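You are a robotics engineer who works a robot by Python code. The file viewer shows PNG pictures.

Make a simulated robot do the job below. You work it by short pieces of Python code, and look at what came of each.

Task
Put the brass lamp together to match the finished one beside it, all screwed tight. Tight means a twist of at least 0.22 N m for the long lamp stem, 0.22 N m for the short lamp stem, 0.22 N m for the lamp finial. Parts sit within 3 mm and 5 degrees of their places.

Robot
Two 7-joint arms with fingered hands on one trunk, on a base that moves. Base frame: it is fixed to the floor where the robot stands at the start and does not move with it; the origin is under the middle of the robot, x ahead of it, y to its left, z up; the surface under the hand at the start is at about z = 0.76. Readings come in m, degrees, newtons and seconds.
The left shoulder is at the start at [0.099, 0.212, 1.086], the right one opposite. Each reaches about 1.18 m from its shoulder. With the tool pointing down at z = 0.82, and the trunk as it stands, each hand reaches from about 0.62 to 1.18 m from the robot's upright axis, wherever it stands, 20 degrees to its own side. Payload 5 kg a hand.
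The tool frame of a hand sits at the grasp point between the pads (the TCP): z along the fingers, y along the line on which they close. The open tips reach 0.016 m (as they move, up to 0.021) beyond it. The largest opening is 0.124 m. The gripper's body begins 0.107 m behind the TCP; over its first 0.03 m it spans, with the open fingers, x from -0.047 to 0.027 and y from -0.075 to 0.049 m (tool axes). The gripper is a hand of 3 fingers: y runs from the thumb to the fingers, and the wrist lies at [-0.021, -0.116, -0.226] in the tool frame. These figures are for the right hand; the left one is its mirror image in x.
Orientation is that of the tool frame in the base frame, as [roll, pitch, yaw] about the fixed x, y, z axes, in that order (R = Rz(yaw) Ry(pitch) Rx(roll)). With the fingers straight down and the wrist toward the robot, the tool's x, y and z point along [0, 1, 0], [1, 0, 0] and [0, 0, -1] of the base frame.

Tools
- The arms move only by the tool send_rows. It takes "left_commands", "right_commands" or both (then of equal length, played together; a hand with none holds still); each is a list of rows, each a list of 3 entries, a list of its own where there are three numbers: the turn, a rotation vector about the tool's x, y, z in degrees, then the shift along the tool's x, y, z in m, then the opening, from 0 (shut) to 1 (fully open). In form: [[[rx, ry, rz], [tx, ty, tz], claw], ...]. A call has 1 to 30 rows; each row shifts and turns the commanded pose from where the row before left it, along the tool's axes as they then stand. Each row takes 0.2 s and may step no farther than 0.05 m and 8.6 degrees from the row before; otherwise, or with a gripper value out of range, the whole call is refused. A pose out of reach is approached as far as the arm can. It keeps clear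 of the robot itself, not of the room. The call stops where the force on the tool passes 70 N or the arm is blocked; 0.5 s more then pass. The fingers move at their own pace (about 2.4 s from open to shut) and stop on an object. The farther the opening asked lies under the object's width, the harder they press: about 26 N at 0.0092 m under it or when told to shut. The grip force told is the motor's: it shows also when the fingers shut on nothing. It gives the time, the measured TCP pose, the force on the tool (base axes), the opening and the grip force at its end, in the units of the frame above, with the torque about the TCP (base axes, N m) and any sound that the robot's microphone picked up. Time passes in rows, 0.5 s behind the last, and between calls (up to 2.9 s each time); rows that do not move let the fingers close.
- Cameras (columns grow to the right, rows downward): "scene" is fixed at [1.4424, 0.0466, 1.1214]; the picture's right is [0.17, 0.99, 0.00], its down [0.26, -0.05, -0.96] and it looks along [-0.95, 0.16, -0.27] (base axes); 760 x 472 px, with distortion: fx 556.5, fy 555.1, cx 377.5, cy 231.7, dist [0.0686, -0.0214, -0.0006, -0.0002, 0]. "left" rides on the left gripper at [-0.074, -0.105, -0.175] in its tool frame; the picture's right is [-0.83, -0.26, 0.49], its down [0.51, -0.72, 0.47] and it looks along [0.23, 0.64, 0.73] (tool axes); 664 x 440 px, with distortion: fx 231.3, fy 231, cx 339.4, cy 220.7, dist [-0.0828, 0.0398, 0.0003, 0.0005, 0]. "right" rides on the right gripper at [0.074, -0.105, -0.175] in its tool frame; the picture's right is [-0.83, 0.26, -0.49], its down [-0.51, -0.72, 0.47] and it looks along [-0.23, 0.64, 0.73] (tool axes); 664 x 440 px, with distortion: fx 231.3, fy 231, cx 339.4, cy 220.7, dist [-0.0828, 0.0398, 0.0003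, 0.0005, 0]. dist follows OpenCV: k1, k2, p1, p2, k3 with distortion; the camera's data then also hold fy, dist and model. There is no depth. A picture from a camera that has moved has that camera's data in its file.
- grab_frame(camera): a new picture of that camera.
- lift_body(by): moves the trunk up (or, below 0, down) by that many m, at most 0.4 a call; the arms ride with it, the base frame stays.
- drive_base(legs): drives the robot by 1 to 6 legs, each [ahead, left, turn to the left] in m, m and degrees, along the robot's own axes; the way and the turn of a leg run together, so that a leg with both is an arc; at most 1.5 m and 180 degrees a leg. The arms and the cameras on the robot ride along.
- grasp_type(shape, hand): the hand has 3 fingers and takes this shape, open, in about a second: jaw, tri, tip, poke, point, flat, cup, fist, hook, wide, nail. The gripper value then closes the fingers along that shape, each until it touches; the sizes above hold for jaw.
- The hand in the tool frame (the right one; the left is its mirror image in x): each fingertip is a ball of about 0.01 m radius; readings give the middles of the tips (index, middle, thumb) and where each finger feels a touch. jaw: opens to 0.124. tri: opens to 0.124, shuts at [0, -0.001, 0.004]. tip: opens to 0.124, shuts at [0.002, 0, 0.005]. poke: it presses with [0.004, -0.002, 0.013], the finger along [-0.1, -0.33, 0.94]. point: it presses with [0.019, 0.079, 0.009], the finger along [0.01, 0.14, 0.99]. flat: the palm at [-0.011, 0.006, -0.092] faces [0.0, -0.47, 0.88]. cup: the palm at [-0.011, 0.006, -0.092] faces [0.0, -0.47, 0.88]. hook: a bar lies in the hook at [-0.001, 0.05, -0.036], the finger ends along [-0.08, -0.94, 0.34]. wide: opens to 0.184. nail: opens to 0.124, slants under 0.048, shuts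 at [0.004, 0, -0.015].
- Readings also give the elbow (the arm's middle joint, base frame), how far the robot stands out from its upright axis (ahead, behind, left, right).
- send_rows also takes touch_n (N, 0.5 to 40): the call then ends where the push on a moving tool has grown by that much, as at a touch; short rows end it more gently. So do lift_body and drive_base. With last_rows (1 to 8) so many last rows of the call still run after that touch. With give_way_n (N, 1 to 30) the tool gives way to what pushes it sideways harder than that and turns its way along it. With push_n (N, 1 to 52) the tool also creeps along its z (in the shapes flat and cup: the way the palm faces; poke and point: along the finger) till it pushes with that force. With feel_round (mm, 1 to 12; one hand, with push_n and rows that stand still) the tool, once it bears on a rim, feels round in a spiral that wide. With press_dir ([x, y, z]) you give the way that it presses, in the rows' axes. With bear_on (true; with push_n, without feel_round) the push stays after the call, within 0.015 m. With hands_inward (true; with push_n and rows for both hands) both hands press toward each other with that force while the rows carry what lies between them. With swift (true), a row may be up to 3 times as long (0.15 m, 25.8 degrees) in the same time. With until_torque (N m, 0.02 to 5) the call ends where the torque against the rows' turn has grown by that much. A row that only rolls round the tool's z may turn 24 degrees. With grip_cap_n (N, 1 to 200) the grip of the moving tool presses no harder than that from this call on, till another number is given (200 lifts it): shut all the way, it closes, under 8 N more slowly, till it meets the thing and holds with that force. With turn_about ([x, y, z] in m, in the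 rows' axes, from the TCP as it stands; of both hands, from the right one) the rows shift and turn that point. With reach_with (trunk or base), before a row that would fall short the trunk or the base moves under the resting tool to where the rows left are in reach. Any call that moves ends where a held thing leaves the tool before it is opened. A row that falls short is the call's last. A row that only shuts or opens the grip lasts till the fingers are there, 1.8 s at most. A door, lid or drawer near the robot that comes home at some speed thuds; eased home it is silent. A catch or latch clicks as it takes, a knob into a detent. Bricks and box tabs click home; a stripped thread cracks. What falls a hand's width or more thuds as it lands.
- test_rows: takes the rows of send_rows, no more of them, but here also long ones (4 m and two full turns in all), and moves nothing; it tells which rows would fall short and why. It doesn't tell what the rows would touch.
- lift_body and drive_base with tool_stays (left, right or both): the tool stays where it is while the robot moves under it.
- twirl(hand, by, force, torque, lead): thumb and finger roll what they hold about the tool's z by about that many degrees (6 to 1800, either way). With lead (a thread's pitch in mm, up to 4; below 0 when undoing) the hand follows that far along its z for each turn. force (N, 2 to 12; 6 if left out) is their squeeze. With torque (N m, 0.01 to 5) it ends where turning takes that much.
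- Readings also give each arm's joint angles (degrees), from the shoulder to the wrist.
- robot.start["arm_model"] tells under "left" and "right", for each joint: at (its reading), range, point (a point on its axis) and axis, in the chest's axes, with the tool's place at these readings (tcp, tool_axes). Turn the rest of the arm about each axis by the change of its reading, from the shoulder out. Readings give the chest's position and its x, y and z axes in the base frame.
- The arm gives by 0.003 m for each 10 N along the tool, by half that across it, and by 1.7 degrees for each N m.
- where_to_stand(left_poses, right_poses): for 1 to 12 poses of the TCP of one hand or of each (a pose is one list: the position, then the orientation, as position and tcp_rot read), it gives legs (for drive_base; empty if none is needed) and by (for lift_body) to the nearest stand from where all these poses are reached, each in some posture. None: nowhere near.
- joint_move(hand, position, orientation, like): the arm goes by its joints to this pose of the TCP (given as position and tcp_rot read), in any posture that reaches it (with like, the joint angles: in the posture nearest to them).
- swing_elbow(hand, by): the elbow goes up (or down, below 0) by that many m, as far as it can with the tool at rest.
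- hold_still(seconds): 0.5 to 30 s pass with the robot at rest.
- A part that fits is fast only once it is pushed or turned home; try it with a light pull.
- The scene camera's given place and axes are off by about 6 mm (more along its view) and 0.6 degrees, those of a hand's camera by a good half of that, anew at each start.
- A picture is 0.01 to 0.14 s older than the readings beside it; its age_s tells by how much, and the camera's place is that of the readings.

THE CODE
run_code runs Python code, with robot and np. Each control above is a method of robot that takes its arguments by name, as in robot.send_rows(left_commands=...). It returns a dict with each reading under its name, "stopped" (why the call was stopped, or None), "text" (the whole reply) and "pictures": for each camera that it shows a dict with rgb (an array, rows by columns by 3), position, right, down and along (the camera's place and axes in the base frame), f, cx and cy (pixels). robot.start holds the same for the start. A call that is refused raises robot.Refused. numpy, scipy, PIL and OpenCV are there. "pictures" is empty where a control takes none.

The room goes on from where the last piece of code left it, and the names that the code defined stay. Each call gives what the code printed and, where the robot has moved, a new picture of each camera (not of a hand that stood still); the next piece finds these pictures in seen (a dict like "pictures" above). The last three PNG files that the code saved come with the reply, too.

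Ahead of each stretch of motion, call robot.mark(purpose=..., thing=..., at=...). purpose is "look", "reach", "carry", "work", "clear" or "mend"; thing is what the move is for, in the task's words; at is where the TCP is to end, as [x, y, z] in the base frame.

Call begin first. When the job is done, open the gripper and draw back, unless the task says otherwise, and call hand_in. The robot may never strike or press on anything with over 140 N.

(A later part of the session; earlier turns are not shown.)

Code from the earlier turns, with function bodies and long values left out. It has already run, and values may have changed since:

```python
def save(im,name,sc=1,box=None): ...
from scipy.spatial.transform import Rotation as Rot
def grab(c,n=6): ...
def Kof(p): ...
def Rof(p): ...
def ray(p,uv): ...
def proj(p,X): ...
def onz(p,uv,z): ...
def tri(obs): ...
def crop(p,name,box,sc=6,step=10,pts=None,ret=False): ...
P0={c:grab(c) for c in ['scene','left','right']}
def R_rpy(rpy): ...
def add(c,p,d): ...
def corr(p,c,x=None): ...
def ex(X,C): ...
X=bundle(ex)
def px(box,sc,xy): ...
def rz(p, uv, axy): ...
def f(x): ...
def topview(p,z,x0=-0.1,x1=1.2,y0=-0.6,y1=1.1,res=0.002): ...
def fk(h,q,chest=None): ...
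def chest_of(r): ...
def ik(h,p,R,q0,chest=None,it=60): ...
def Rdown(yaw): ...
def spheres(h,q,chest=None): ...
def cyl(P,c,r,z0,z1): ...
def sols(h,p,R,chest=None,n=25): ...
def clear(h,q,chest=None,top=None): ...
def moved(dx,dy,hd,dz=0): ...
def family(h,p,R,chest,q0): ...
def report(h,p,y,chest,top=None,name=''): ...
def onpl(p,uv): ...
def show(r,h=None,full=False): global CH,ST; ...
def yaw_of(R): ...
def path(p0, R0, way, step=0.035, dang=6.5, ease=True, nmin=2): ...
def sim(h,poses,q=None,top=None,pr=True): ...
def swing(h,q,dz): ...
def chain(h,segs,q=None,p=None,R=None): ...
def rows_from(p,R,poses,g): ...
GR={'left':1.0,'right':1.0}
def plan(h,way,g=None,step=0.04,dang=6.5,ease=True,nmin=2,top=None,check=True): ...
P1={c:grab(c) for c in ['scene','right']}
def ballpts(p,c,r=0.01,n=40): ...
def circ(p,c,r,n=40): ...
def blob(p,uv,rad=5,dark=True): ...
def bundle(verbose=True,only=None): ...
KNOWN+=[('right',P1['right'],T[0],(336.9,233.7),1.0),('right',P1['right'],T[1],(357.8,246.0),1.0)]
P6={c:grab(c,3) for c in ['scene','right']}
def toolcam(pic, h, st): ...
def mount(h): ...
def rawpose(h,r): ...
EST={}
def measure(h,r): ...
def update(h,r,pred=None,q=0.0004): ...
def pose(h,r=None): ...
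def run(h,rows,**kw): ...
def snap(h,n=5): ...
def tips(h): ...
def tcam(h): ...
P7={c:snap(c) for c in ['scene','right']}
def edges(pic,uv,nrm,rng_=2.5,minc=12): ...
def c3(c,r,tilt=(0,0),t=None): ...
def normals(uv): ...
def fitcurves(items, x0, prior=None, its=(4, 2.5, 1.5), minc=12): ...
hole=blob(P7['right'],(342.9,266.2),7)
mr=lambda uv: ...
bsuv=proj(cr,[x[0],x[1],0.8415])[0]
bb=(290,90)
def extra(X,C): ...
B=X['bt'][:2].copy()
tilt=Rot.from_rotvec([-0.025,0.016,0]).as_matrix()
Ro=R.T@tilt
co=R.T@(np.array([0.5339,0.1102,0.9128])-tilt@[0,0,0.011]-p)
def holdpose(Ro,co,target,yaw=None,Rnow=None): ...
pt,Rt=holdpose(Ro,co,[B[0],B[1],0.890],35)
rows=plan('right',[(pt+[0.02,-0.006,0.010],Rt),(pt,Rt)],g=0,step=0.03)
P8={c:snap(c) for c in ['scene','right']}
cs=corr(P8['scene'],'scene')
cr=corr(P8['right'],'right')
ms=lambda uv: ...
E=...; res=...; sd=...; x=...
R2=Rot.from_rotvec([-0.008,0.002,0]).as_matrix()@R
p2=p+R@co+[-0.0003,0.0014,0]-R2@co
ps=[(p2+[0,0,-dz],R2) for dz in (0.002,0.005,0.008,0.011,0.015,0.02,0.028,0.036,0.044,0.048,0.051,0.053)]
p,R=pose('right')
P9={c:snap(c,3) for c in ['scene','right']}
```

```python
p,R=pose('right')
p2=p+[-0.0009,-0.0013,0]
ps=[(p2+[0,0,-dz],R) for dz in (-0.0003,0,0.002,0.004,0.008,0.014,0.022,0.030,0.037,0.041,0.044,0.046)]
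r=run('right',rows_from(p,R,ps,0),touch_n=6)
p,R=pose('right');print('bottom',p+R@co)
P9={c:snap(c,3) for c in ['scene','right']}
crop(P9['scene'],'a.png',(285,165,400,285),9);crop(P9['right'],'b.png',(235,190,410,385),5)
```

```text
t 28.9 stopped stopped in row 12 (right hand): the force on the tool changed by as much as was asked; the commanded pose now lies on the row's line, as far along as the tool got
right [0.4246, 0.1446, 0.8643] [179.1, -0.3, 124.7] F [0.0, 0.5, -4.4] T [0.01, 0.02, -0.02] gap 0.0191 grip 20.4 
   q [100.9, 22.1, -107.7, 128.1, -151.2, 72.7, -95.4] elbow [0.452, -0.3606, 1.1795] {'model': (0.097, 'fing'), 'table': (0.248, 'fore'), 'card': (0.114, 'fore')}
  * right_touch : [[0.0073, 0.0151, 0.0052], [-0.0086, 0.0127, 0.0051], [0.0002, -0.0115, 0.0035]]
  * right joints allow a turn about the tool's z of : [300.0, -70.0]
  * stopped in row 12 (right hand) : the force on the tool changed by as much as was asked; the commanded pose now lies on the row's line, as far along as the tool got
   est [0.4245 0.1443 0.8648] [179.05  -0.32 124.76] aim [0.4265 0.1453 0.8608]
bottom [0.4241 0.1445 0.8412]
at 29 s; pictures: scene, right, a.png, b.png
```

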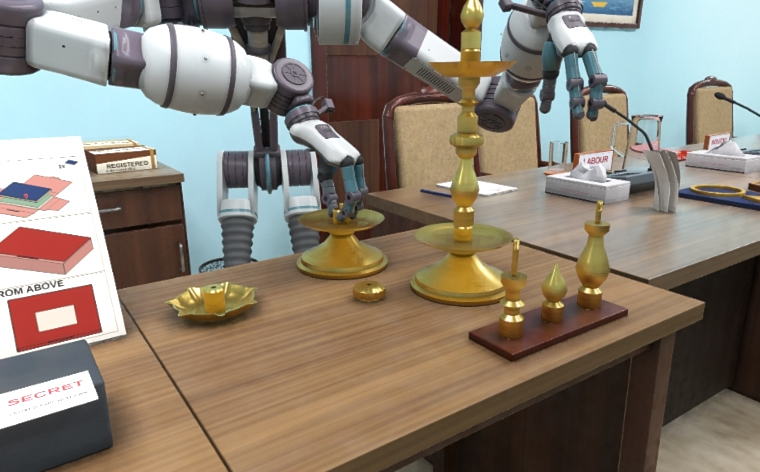

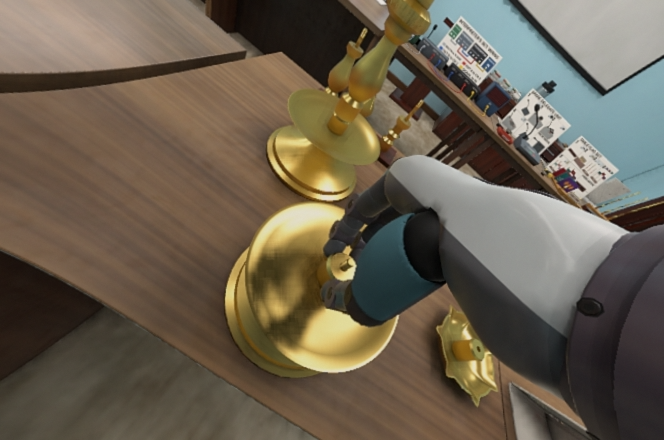

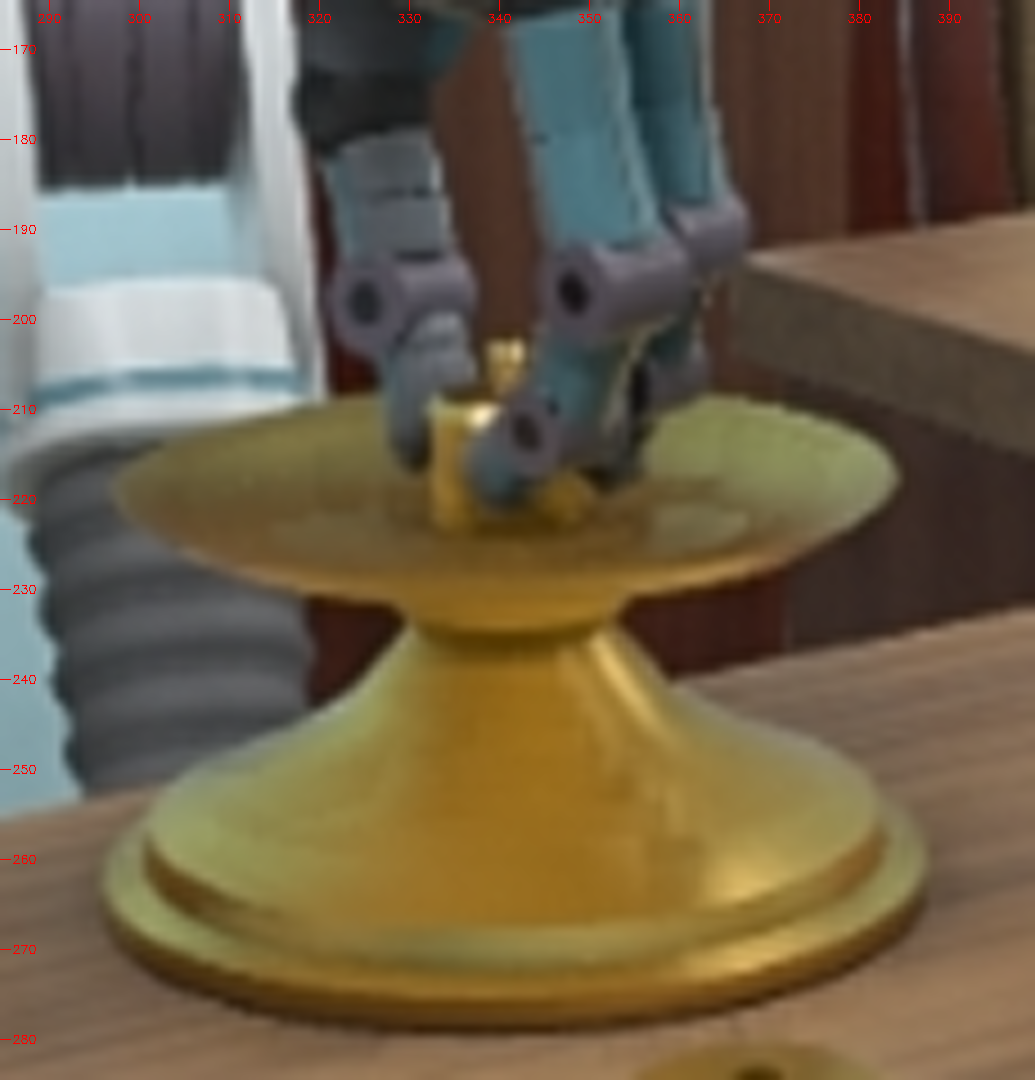

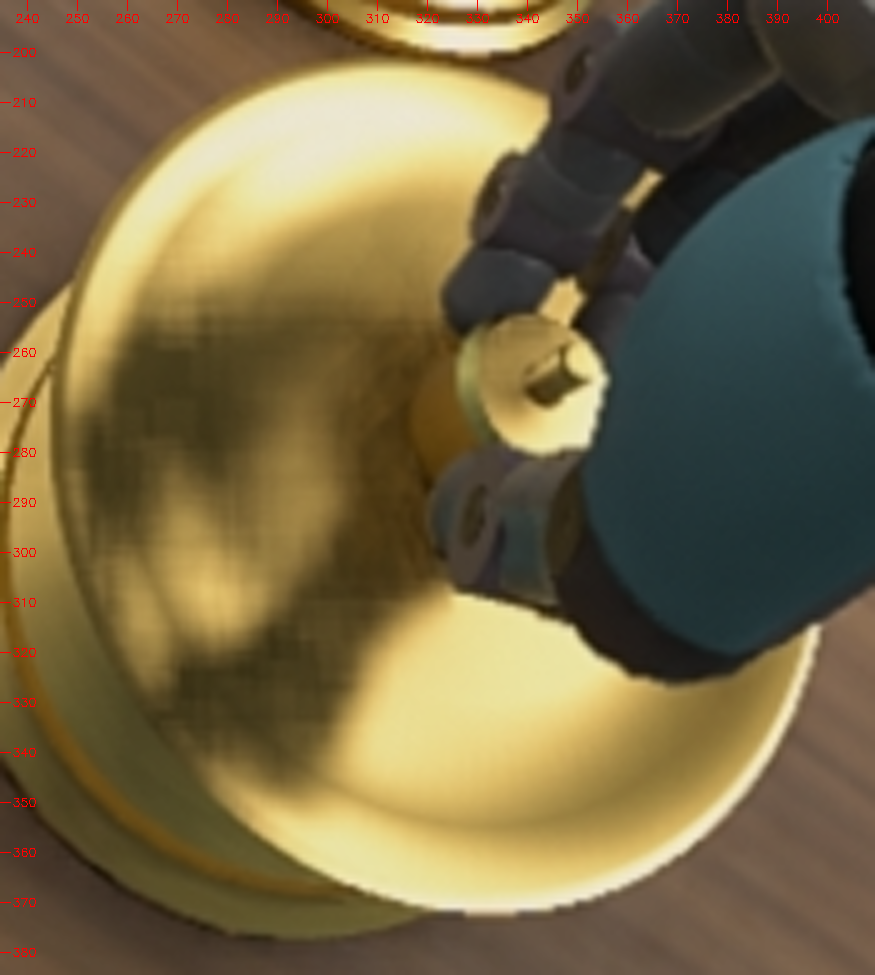

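```python
robot.mark(purpose='clear',thing='drip tray',at=[0.425,0.144,0.91])
r=run('right',[[[0,0,0],[0,0,0],0.40]])
p,R=pose('right');RG=X['ring'][:2]
robot.mark(purpose='reach',thing='lamp ring',at=[RG[0],RG[1],0.778])
rows=plan('right',[(p+[0,0,0.04],36),([0.50,0.15,0.915],40),([RG[0]-0.01,RG[1]-0.003,0.88],45),([RG[0],RG[1],0.815],45)],g=0.56,step=0.03)
rows[0][2]=0.42
r=run('right',rows);print(r['right_fingertips'])
P10={c:snap(c) for c in ['scene','right']}
cs=corr(P10['scene'],'scene');cr=corr(P10['right'],'right')
crop(cr,'a.png',(270,215,400,345),8,pts=circ(cr,X['ring'],.004,12));crop(cs,'b.png',(285,180,430,320),7,pts=circ(cs,X['ring'],.004,12))
```

```text
t 30.5 stopped None
right [0.4227, 0.1455, 0.8652] [179.1, -0.3, 124.7] F [-0.6, 0.8, 0.7] T [0.0, 0.01, 0.01] gap 0.0504 grip 0.1 
   q [100.8, 22.0, -107.8, 128.2, -151.4, 72.8, -95.3] elbow [0.4541, -0.3606, 1.1772] {'model': (0.098, 'fing'), 'table': (0.248, 'fore'), 'card': (0.114, 'fore')}
  * left_mean force : [-0.04, 0.09, 0.38]
  * right_mean force : [0.7, -0.11, -0.59]
  * right joints allow a turn about the tool's z of : [300.0, -70.0]
   est [0.4239 0.1449 0.865 ] [179.02  -0.33 124.78] aim [0.4245 0.1443 0.8648]
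right bad 0 q [ 102.   19. -108.  101. -137.   47. -122.] elbow [ 0.46 -0.34  1.19] margin (14, 4) {'model': (0.031, 'fing'), 'table': (0.201, 'fore'), 'card': (0.074, 'fore')}
12 rows; every row is in reach
t 33.3 stopped None
right [0.598, 0.1733, 0.8149] [-180.0, 0.2, 135.2] F [0.4, -0.1, 0.6] T [0.01, 0.0, -0.01] gap 0.0678 grip 0.1 
   q [101.9, 19.1, -107.4, 100.6, -137.0, 46.7, -122.6] elbow [0.4587, -0.3327, 1.1884] {'model': (0.029, 'fing'), 'table': (0.201, 'fore'), 'card': (0.074, 'fore')}
  * right joints allow a turn about the tool's z of : [330.0, -30.0]
   est [0.5977 0.1732 0.8151] [-179.97    0.11  135.19] aim [0.5977 0.1721 0.815 ]
[[0.0113, 0.0449, 0.0052], [-0.0132, 0.044, 0.0052], [-0.0001, -0.0443, 0.0032]]
at 33 s; pictures: scene, right, a.png, b.png
```

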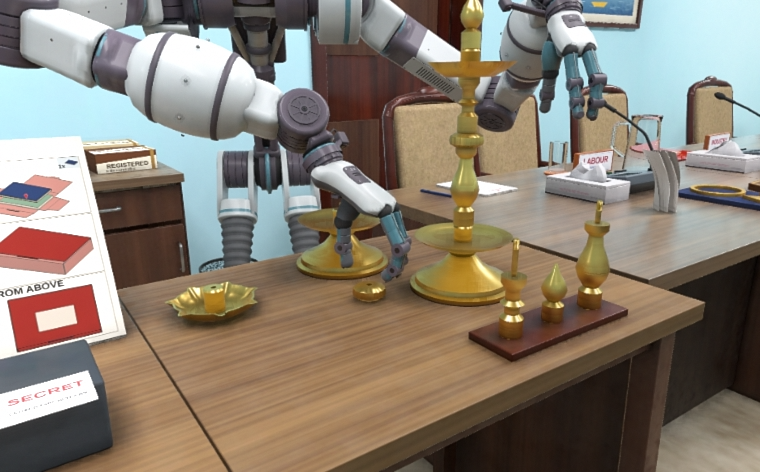

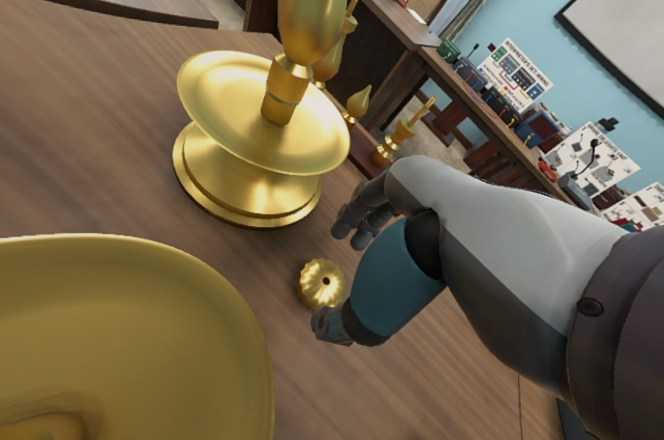

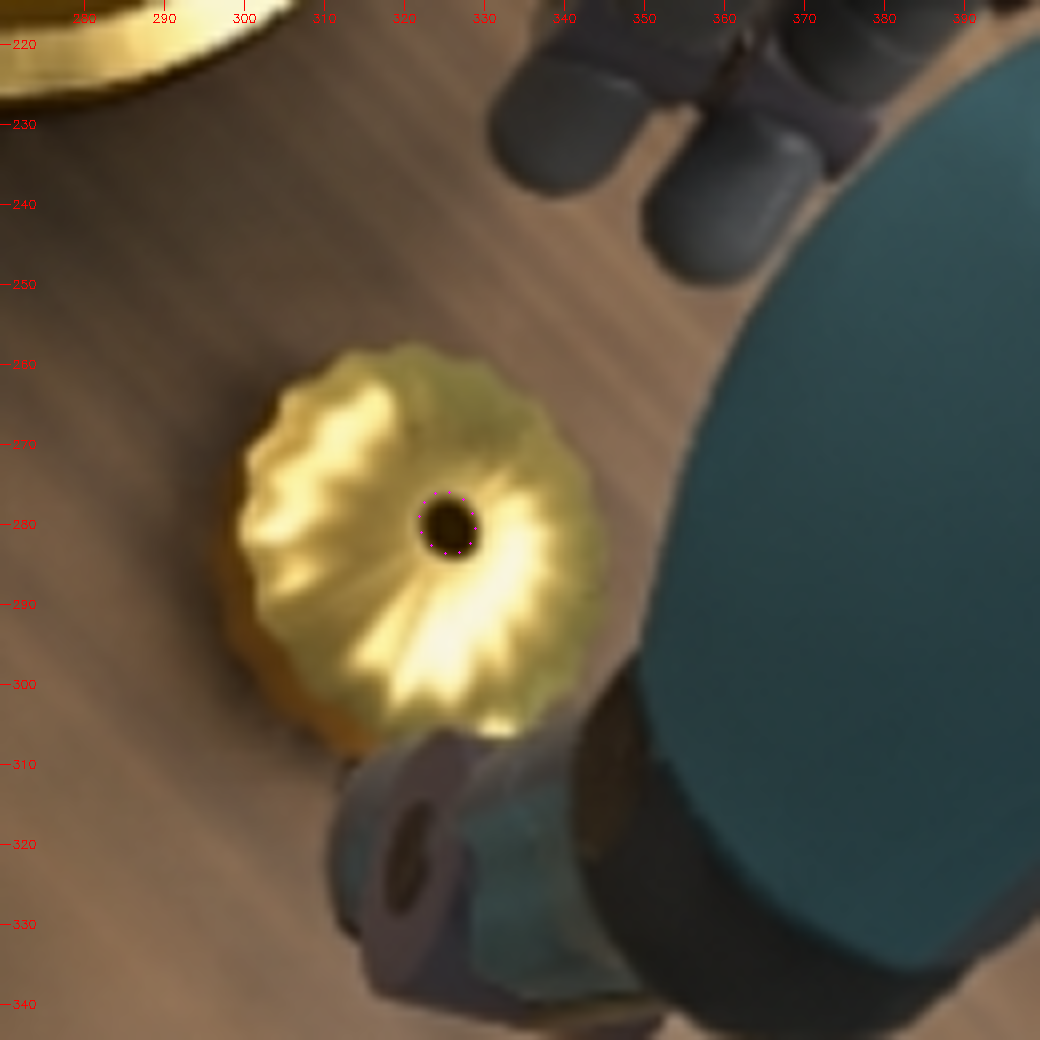

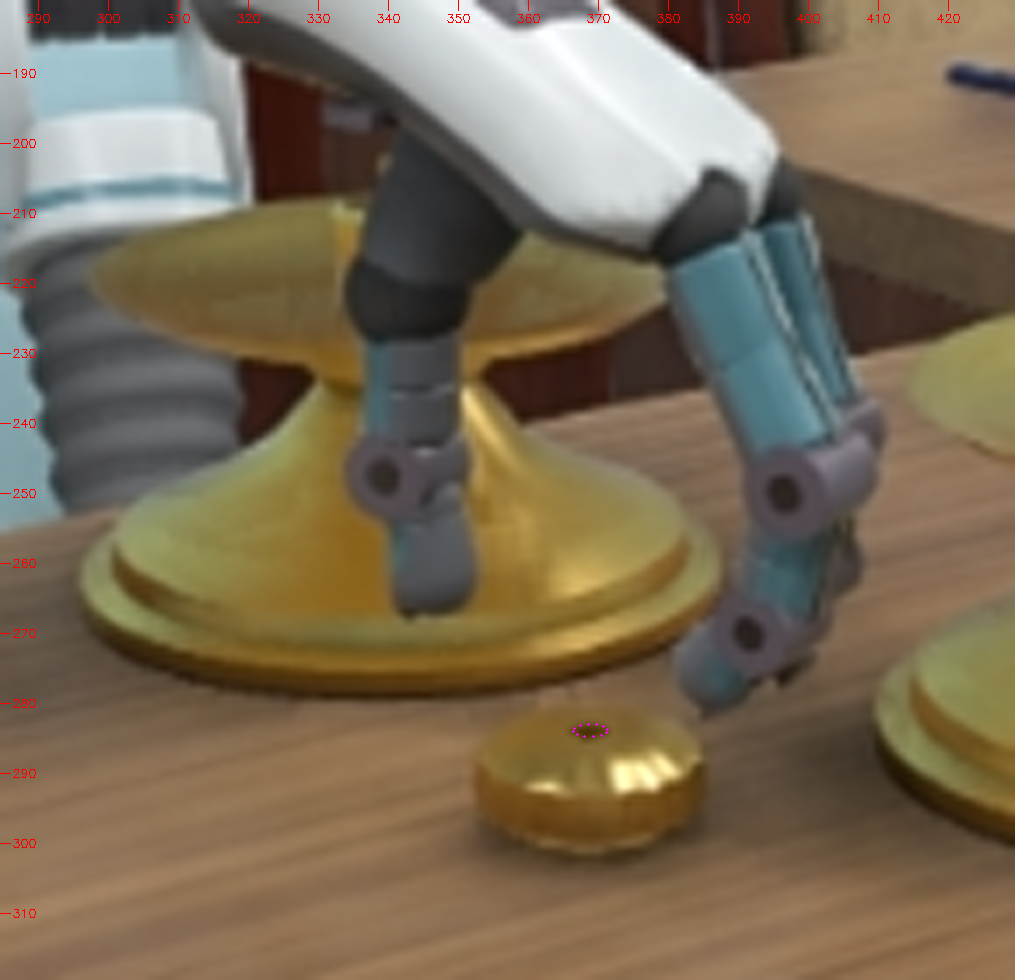

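```python
add('right',P10['right'],dict(ring=blob(P10['right'],(325.7,280.5),7)))
RG=onz(cr,blob(P10['right'],(325.7,280.5),7),0.7833)[:2];print(RG)
p,R=pose('right');R2=Rdown(45)
ps=[(np.r_[RG,z],R2) for z in (0.805,0.793,0.784,0.780,0.7775)]
r=run('right',rows_from(p,R,ps,0.56),touch_n=3)
P11={c:snap(c,3) for c in ['scene','right']}
cs=corr(P11['scene'],'scene');cr=corr(P11['right'],'right')
crop(cr,'a.png',(270,215,400,345),8,pts=circ(cr,X['ring'],.004,12));crop(cs,'b.png',(285,190,440,320),7,pts=circ(cs,X['ring'],.004,12))
```

```text
[0.5977 0.1714]
t 35.3 stopped None
right [0.5993, 0.1705, 0.7783] [179.9, 0.0, 134.9] F [-0.4, 0.0, -0.6] T [0.01, 0.01, -0.04] gap 0.0678 grip 0.0 
   q [99.7, 18.6, -108.8, 98.3, -140.4, 44.7, -121.0] elbow [0.4617, -0.3316, 1.1657] {'model': (0.033, 'fing'), 'table': (0.162, 'fore'), 'card': (0.054, 'fore')}
  * right joints allow a turn about the tool's z of : [350.0, -30.0]
   est [0.5982 0.1712 0.778 ] [179.86   0.01 134.93] aim [0.5977 0.1714 0.7775]
at 35 s; pictures: scene, right, a.png, b.png
```

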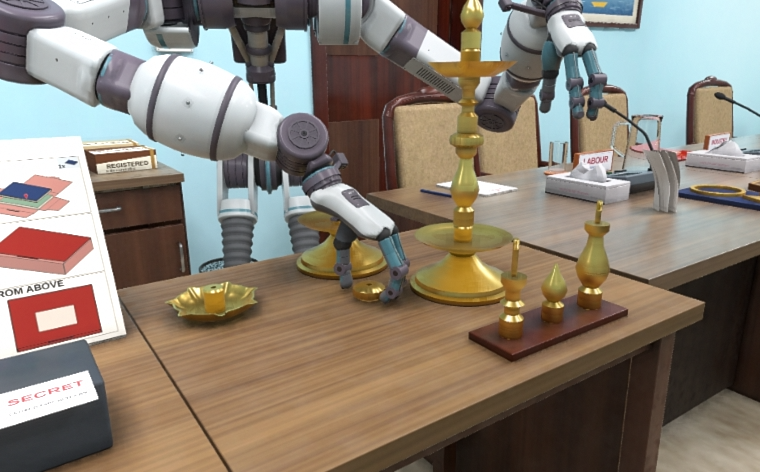

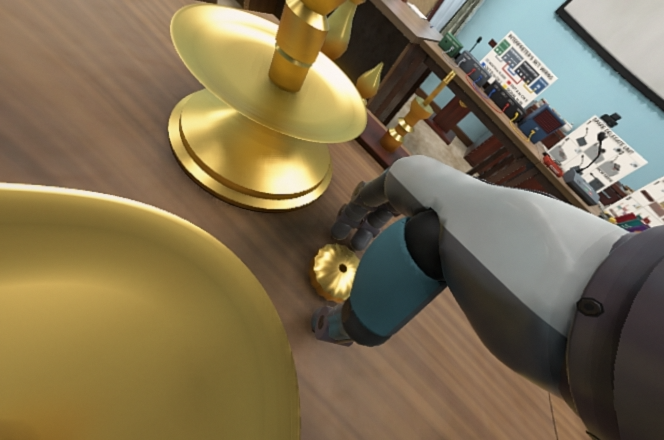

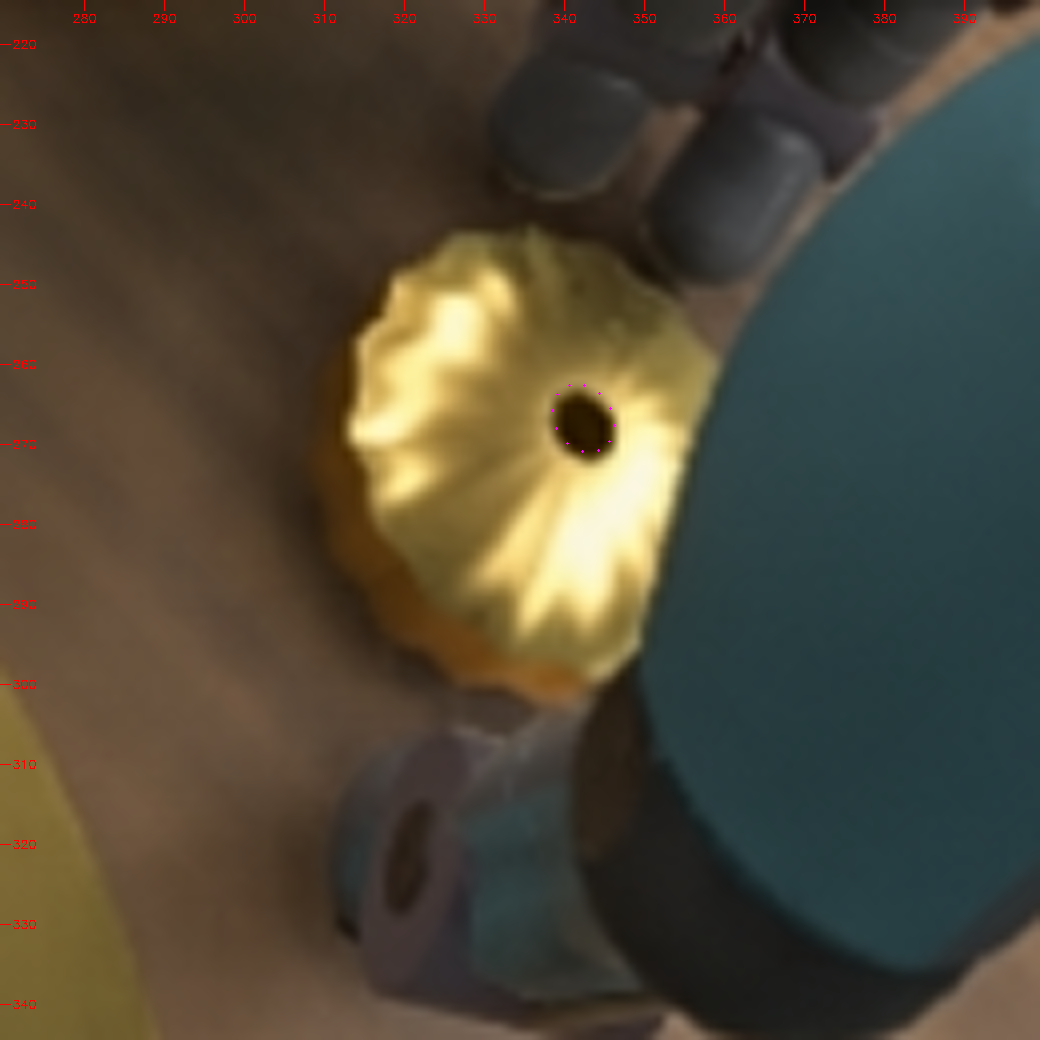

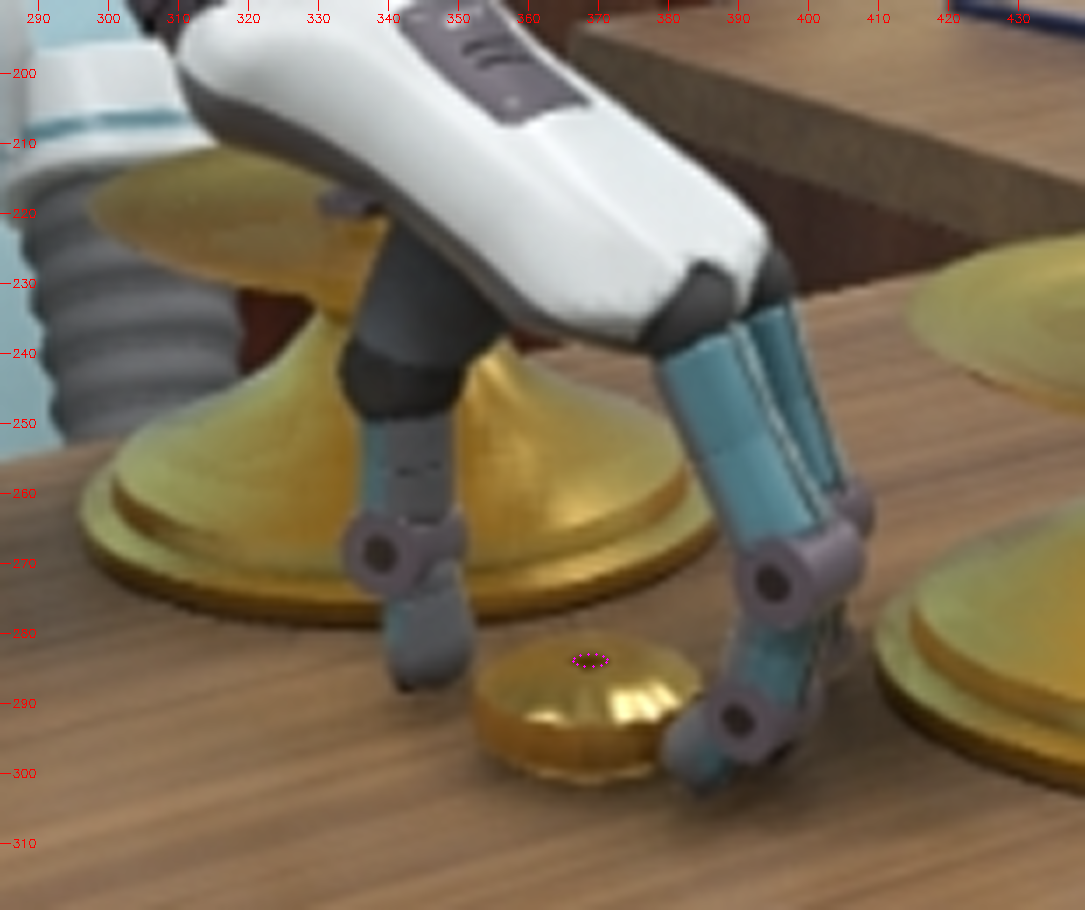

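```python
add('right',P11['right'],dict(ring=blob(P11['right'],(342.5,267.7),7)))
r=run('right',[[[0,0,0],[0,0,0],0.0]],grip_cap_n=16);print(r['right_fingertips'])
P12={c:snap(c,3) for c in ['right']};ringhole0=blob(P12['right'],(342.5,267.7),7);print(ringhole0)
ringz0=pose('right')[0][2]
crop(P12['right'],'a.png',(290,225,390,325),8)
robot.mark(purpose='reach',thing='long lamp stem',at=[0.717,0.491,0.903])
r=robot.grasp_type(shape='tip',hand='left');show(r,'left');print(r['left_fingertips']);update('left',r,pose('left'))
p,R=pose('right')
rr=plan('right',[(p+[0,0,0.035],45),([0.60,0.11,0.90],50),([0.56,0.0,0.98],60)],g=0,step=0.03)
LT=X['lt'][:2]
rl=plan('left',[([0.65,0.535,1.02],-40),([LT[0],LT[1],0.955],-60)],g=0.45,step=0.03,dang=6)
```

```text
t 37.0 stopped None
right [0.5992, 0.1706, 0.7783] [179.8, 0.0, 134.9] F [-0.1, 0.3, 0.2] T [0.0, 0.01, -0.01] gap 0.0462 grip 15.8 
   q [99.6, 18.6, -108.8, 98.4, -140.4, 44.6, -121.0] elbow [0.4617, -0.3316, 1.1657] {'model': (0.032, 'fing'), 'table': (0.162, 'fore'), 'card': (0.054, 'fore')}
  * left_mean force : [0.2, -0.18, -0.14]
  * right_mean force : [0.32, 0.2, -0.15]
  * right_touch : [[0.0081, 0.0262, 0.0055], [-0.0087, 0.0258, 0.0044], [-0.0004, -0.0261, 0.0032]]
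  * right joints allow a turn about the tool's z of : [350.0, -30.0]
   est [0.5983 0.1713 0.7782] [179.78  -0.02 134.93] aim [0.5982 0.1712 0.778 ]
[[0.0124, 0.0331, 0.0053], [-0.0132, 0.0315, 0.0037], [0.0003, -0.0342, 0.003]]
(np.float64(342.4946574481458), np.float64(269.11238214959144))
t 37.9 stopped None
left [0.4717, 0.551, 1.0491] [-180.0, 0.1, 90.1] F [0.4, 0.5, -1.1] T [0.01, 0.0, 0.0] gap 0.116 grip 0.0 
   q [11.9, 55.3, 36.4, 123.5, 62.1, -88.9, 9.9] elbow [-0.008, 0.6163, 1.0281] {'model': (0.129, 'fing'), 'table': (0.188, 'upper'), 'card': (0.684, 'upper')}
  * right_touch : [[0.0087, 0.0254, 0.0041], [-0.0087, 0.0256, 0.0041], [0.0006, -0.0259, 0.0029]]
[[-0.001, 0.0708, 0.0041], [0.013, -0.0038, -0.0548], [-0.0001, -0.0718, 0.0017]]
right bad 0 q [ 123.   43. -112.  120. -107.   38. -155.] elbow [ 0.38 -0.51  1.33] margin (17, 7) {'model': (0.032, 'fing'), 'table': (0.176, 'fore'), 'card': (0.061, 'fore')}
12 rows; every row is in reach
left bad 0 q [ 65.  49. -18.  74.  83. -88. -57.] elbow [0.25 0.56 1.07] margin (23, 4) {'model': (0.104, 'fing'), 'table': (0.196, 'upper'), 'card': (0.644, 'fing')}
13 rows; every row is in reach
at 39 s; pictures: scene, right, left, a.png
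```

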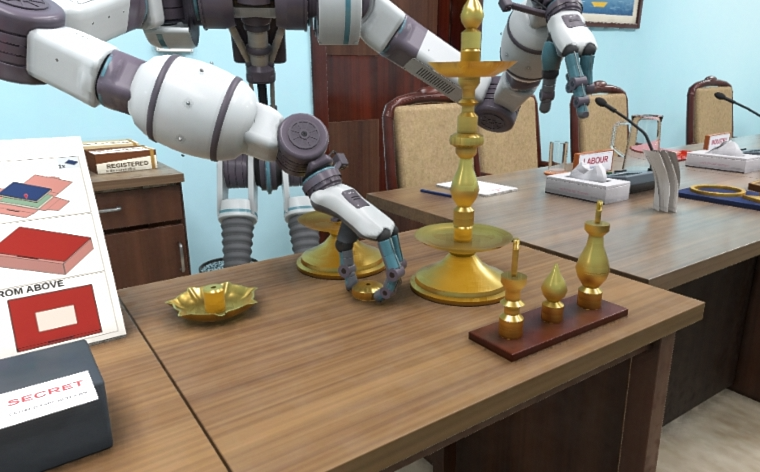

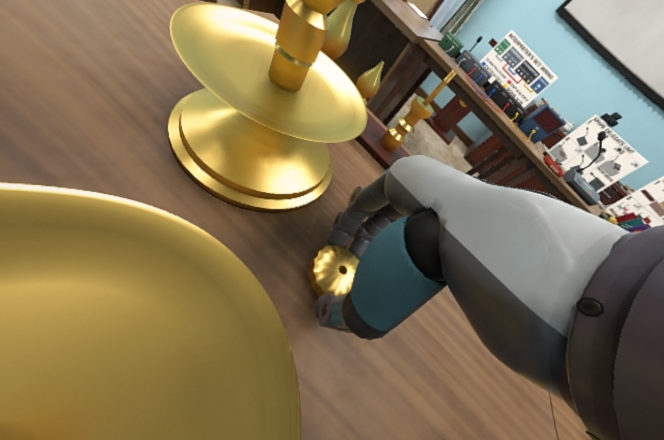

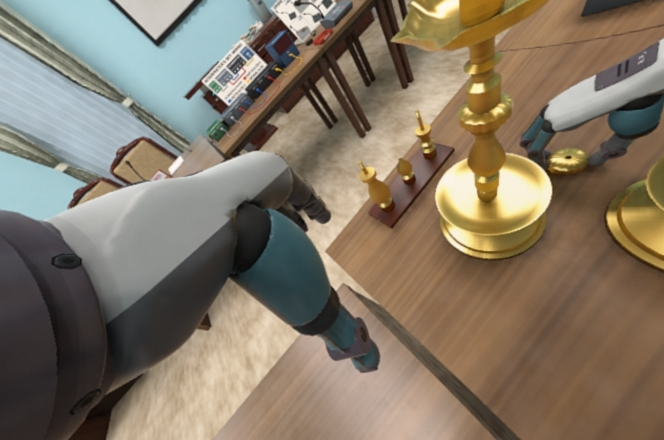

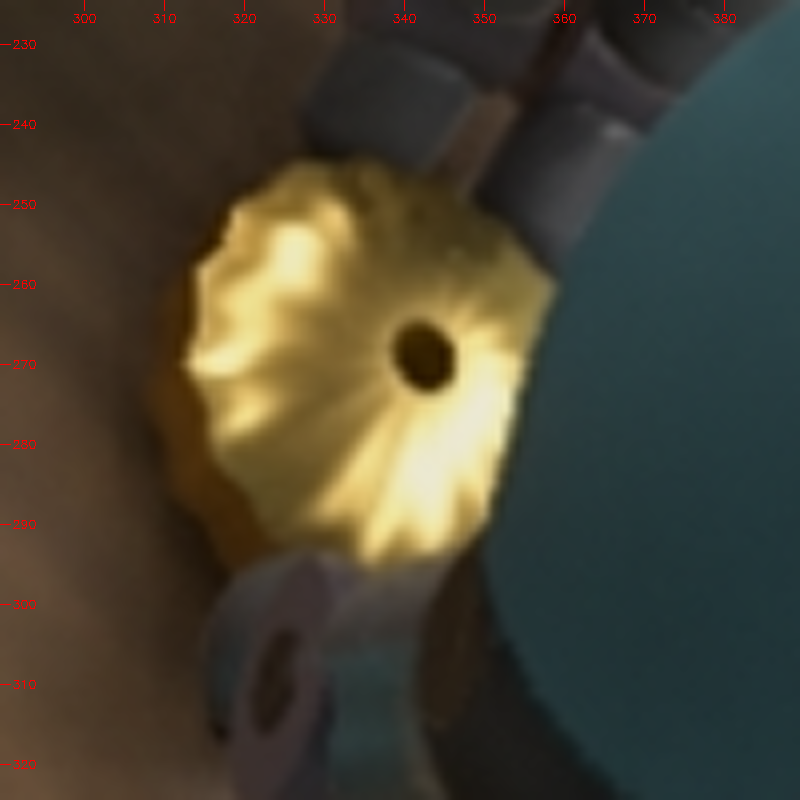

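```python
def endpose(h,rows):
    p,R=pose(h);L=0
    for rv,t,g in rows: p=p+R@np.array(t);R=R@Rot.from_rotvec(np.radians(rv)).as_matrix();L+=np.linalg.norm(t)
    return p,R,L
def run2(rl,rr,**kw):
    n=max(len(rl),len(rr));pad=lambda x:x+[[[0,0,0],[0,0,0],x[-1][2]]]*(n-len(x));rl,rr=pad(rl),pad(rr)
    E={'left':endpose('left',rl),'right':endpose('right',rr)}
    r=robot.send_rows(left_commands=rl,right_commands=rr,**kw);GR['left']=rl[-1][2];GR['right']=rr[-1][2];show(r)
    for h in E:
        update(h,r,E[h][:2] if r['stopped'] is None else None,q=0.0002+min(E[h][2],0.3)*0.002)
        print('   est',h,EST[h][0],Rot.from_matrix(EST[h][1]).as_euler('xyz',degrees=True).round(2),'aim',E[h][0])
    return r
r=run2(rl,rr);print(r['left_fingertips'])
P13={c:snap(c) for c in ['scene','right','left']}
cs=corr(P13['scene'],'scene');cr=corr(P13['right'],'right');cl=corr(P13['left'],'left')
crop(cl,'a.png',(290,200,430,350),8,pts=np.vstack([circ(cl,X['lt'],.004,12),circ(cl,X['ls'],.0165,30)]+[ballpts(cl,tips('left')[0])]))
crop(cs,'b.png',(540,120,660,320),6,pts=np.vstack([ballpts(cs,t) for t in tips('left')]))
crop(cr,'c.png',(150,170,400,330),5,pts=circ(cr,X['bt'],.004,12))
```

```text
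t 44.0 stopped None
left [0.718, 0.4914, 0.9556] [-179.9, 0.0, 30.0] F [-0.3, 0.2, 0.1] T [0.01, -0.02, 0.0] gap 0.0559 grip 0.1 
   q [64.6, 48.3, -16.8, 73.6, 81.8, -88.9, -56.7] elbow [0.2522, 0.5597, 1.0647] {'model': (0.107, 'hand'), 'table': (0.223, 'upper'), 'card': (0.643, 'fing')}
right [0.5616, -0.0005, 0.9803] [-180.0, 0.1, 150.1] F [0.5, -0.1, -2.8] T [0.01, 0.02, 0.01] gap 0.0433 grip 16.1 
   q [121.8, 42.8, -111.0, 119.4, -106.5, 38.8, -155.9] elbow [0.3807, -0.5105, 1.3274] {'model': (0.22, 'fing'), 'table': (0.365, 'fore'), 'card': (0.153, 'fore')}
  * right_touch : [[0.0086, 0.026, 0.0047], [-0.0087, 0.0241, 0.0053], [0.0015, -0.0252, 0.0038]]
  * left joints allow a turn about the tool's z of : [120.0, -140.0]
  * right joints allow a turn about the tool's z of : [340.0, 0.0]
   est left [0.7177 0.4914 0.9558] [-179.94   -0.     29.97] aim [0.7169 0.4908 0.955 ]
   est right [ 0.5612 -0.0001  0.98  ] [-179.99    0.04  150.11] aim [0.56 0.   0.98]
[[-0.0006, 0.0371, 0.0059], [0.0134, -0.0033, -0.0576], [0.0004, -0.0386, 0.0038]]
at 44 s; pictures: scene, right, left, a.png, b.png, c.png
```

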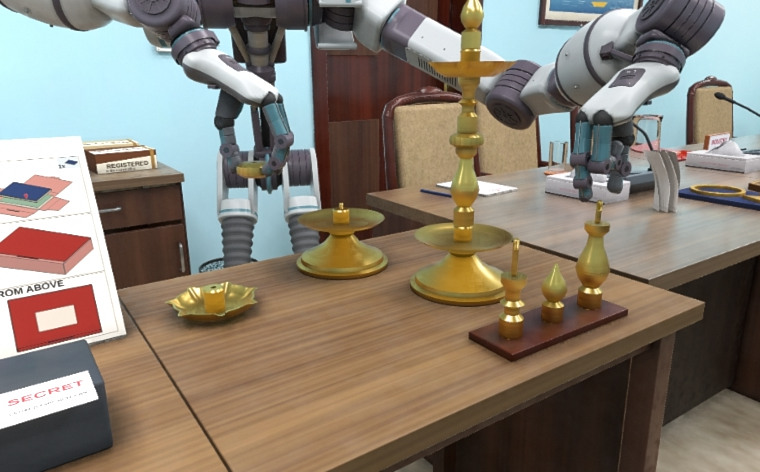

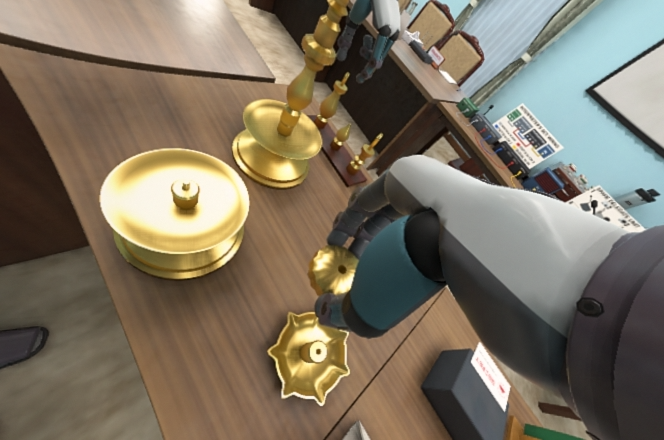

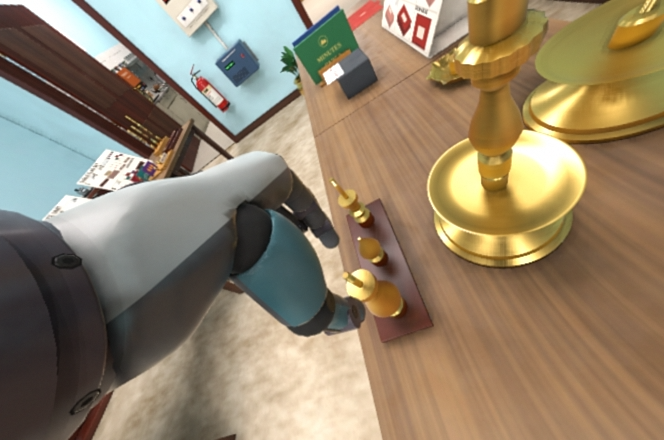

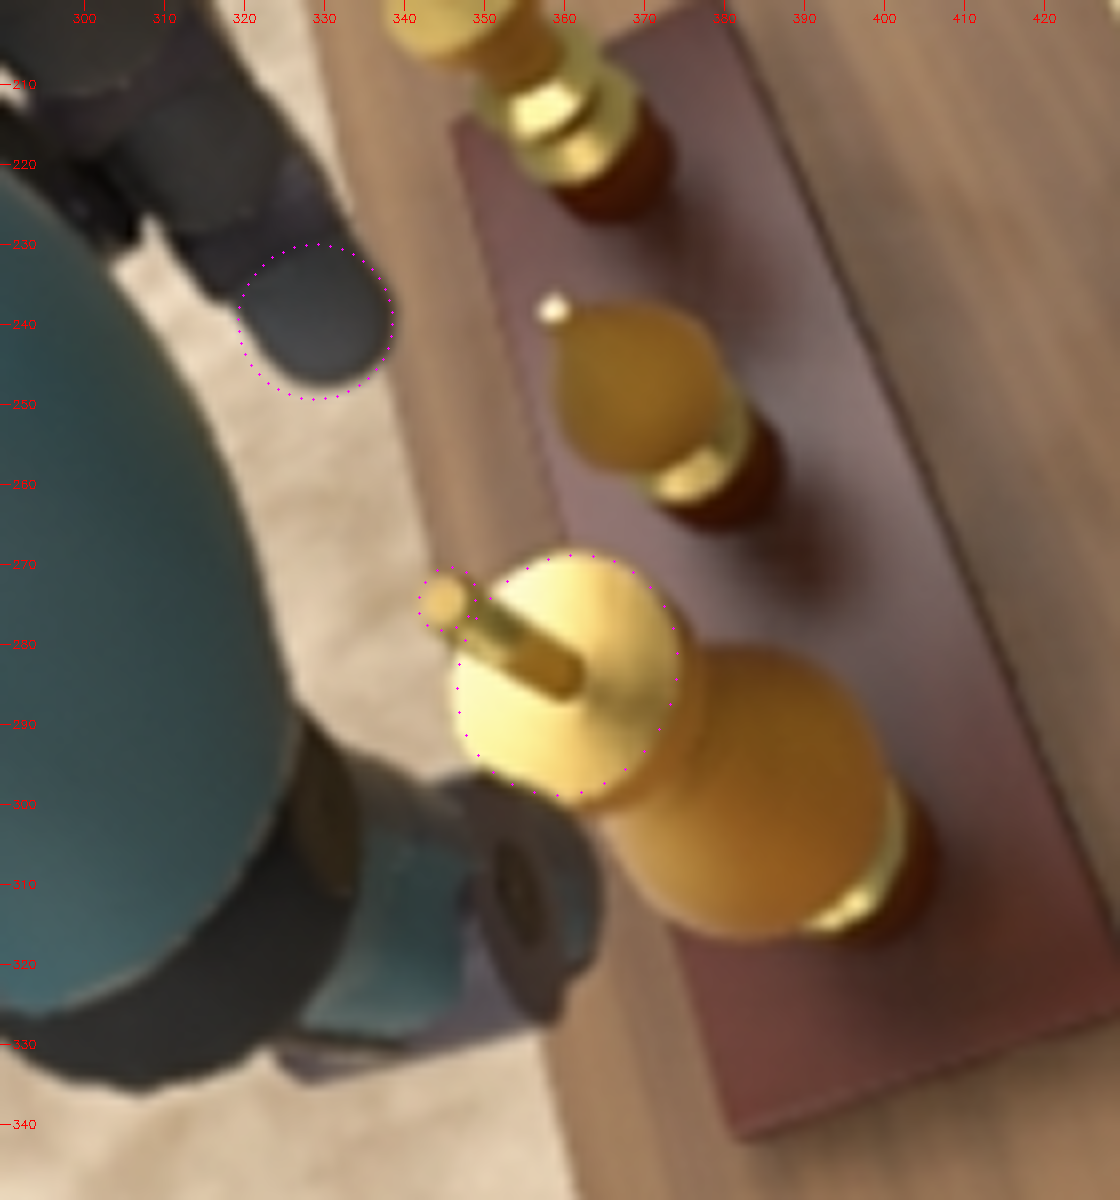

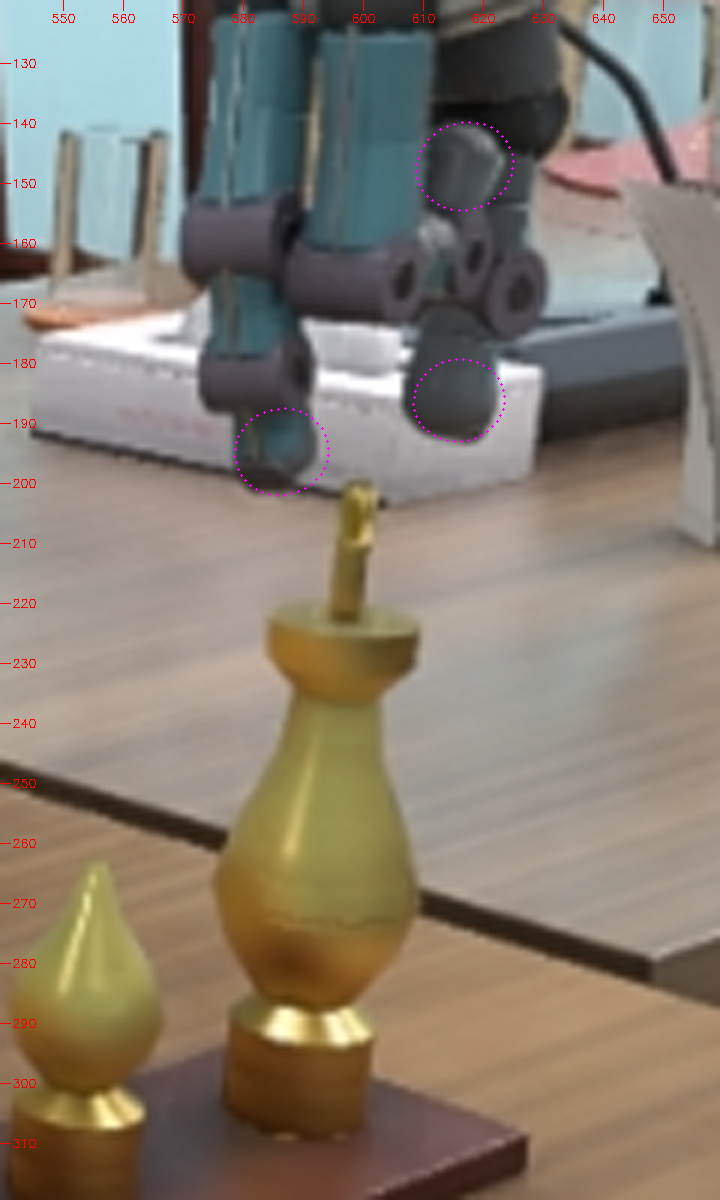

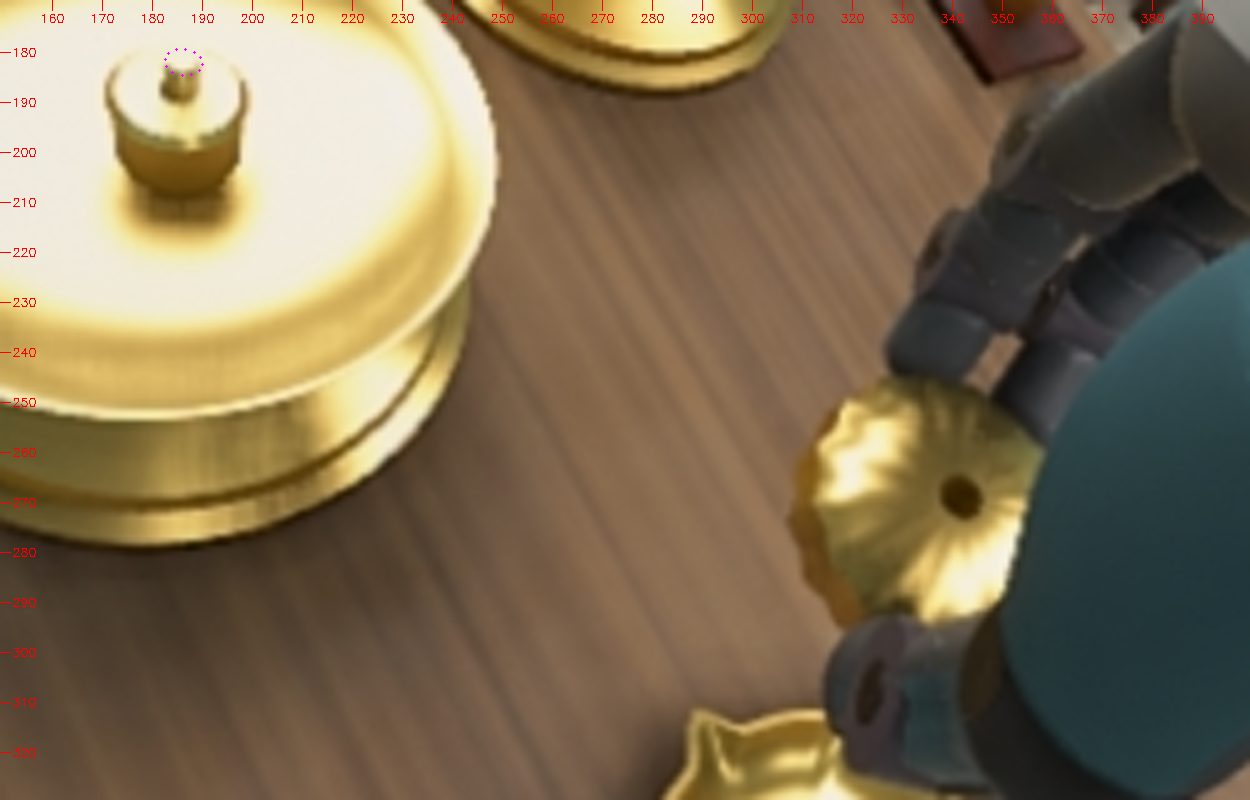

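```python
x,sd,res,E=fitcurves([(cl,lambda x:c3([x[0],x[1],X['ls'][2]],x[2]),lambda uv:~((uv[:,0]<352)&(uv[:,1]<283))&(uv[:,0]<371))],list(X['ls'][:2])+[0.0165]);print(x,res,len(E[0]))
bb=(290,200)
add('left',P13['left'],dict(lt=px(bb,8,(443,599)),ls=tuple(proj(cl,[x[0],x[1],X['ls'][2]])[0]),ft=px(bb,8,(552,309)),c3=px(bb,8,(738,1138)),c2=px(bb,8,(448,126))))
add('right',P13['right'],dict(bowl=blob(P13['right'],(318.3,351.5),4)))
KNOWN+=[('left',P13['left'],tips('left')[0],px(bb,8,(319,315)),1.0),('scene',P13['scene'],tips('left')[0],px((540,120),6,(275,452)),1.0),('scene',P13['scene'],tips('left')[2],px((540,120),6,(454,400)),1.0)]
_=bundle()
```

```text
[0.7172 0.4912 0.017 ] 0.14348066303395915 44
{'scene': array([ 0.0023,  0.0043, -0.0007,  0.0093,  0.0092, -0.0025]), 'left': array([ 0.0011,  0.0002,  0.0012, -0.0002, -0.0008, -0.0007]), 'right': array([ 0.0021, -0.002 ,  0.001 ,  0.0042,  0.0003, -0.0016])} chi2 43.83984907154823 80
bowl [ 0.6111 -0.0714  0.8002] [0.8 0.7 1.2] [('s', [-0.0, -0.1]), ('r', [0.2, -0.0]), ('r', [-0.3, 0.0]), ('r', [0.2, -0.0])]
bs [0.4263 0.1453 0.8405] [0.8 0.7 1.4] [('r', [-0.0, -0.1]), ('s', [0.1, 0.0])]
bt [0.4263 0.1453 0.8825] [0.8 0.7 1.3] [('r', [0.0, 0.0]), ('s', [-0.1, -0.0])]
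c1 [0.7711 0.2853 0.7705] [0.8 0.6 0.8] [('s', [0.0, -0.0]), ('r', [-0.3, 0.4]), ('l', [0.3, 0.1]), ('r', [-0.1, -0.2]), ('r', [1.1, -0.0])]
c2 [0.842  0.3188 0.7707] [0.8 0.7 0.8] [('s', [-0.0, 0.1]), ('r', [-0.1, -0.3]), ('r', [0.0, 0.1]), ('r', [-0.1, 0.0]), ('l', [0.2, 0.1])]
c3 [0.7352 0.5439 0.7705] [1.  0.9 0.8] [('s', [-0.1, 0.0]), ('l', [-0.3, 0.3]), ('l', [-0.1, -0.1])]
ft [0.7536 0.4143 0.858 ] [0.8 0.6 0.8] [('s', [-0.0, 0.1]), ('r', [-0.1, -0.4]), ('l', [-0.1, -0.0]), ('r', [-0.4, 0.3]), ('l', [-0.0, -0.3])]
ls [0.7177 0.4912 0.9025] [0.8 0.7 0.8] [('s', [0.0, 0.1]), ('l', [0.1, -0.3]), ('l', [-0.0, -0.0])]
lt [0.7177 0.4912 0.9363] [0.8 0.7 0.8] [('s', [-0.0, -0.1]), ('l', [0.1, -0.0]), ('l', [0.1, 0.2])]
ring [0.5982 0.1721 0.7826] [0.7 0.5 1. ] [('s', [-0.1, 0.0]), ('r', [0.1, 0.2]), ('l', [-0.1, -0.1]), ('r', [-0.1, -0.1]), ('r', [-0.0, -0.1])]
ss [0.7897 0.3374 0.8574] [0.8 0.6 0.8] [('s', [0.1, -0.0]), ('r', [0.4, -0.2]), ('l', [-0.0, -0.3]), ('r', [-0.8, -0.1])]
st [0.7898 0.3375 0.908 ] [0.8 0.6 0.8] [('s', [-0.1, -0.1]), ('r', [0.0, 0.0]), ('l', [0.2, 0.4]), ('r', [0.2, -0.0])]
tray [0.8728 0.0668 0.7898] [0.8 0.7 1. ] [('s', [0.1, 0.0]), ('r', [0.0, 0.4]), ('l', [-0.1, -0.0]), ('r', [0.2, -0.0])]
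tray2 [0.8926 0.139  0.7898] [0.9 0.7 1. ] [('r', [0.1, -0.1]), ('r', [-0.1, 0.1])]
at 44 s; pictures: none, as the robot has not moved
```

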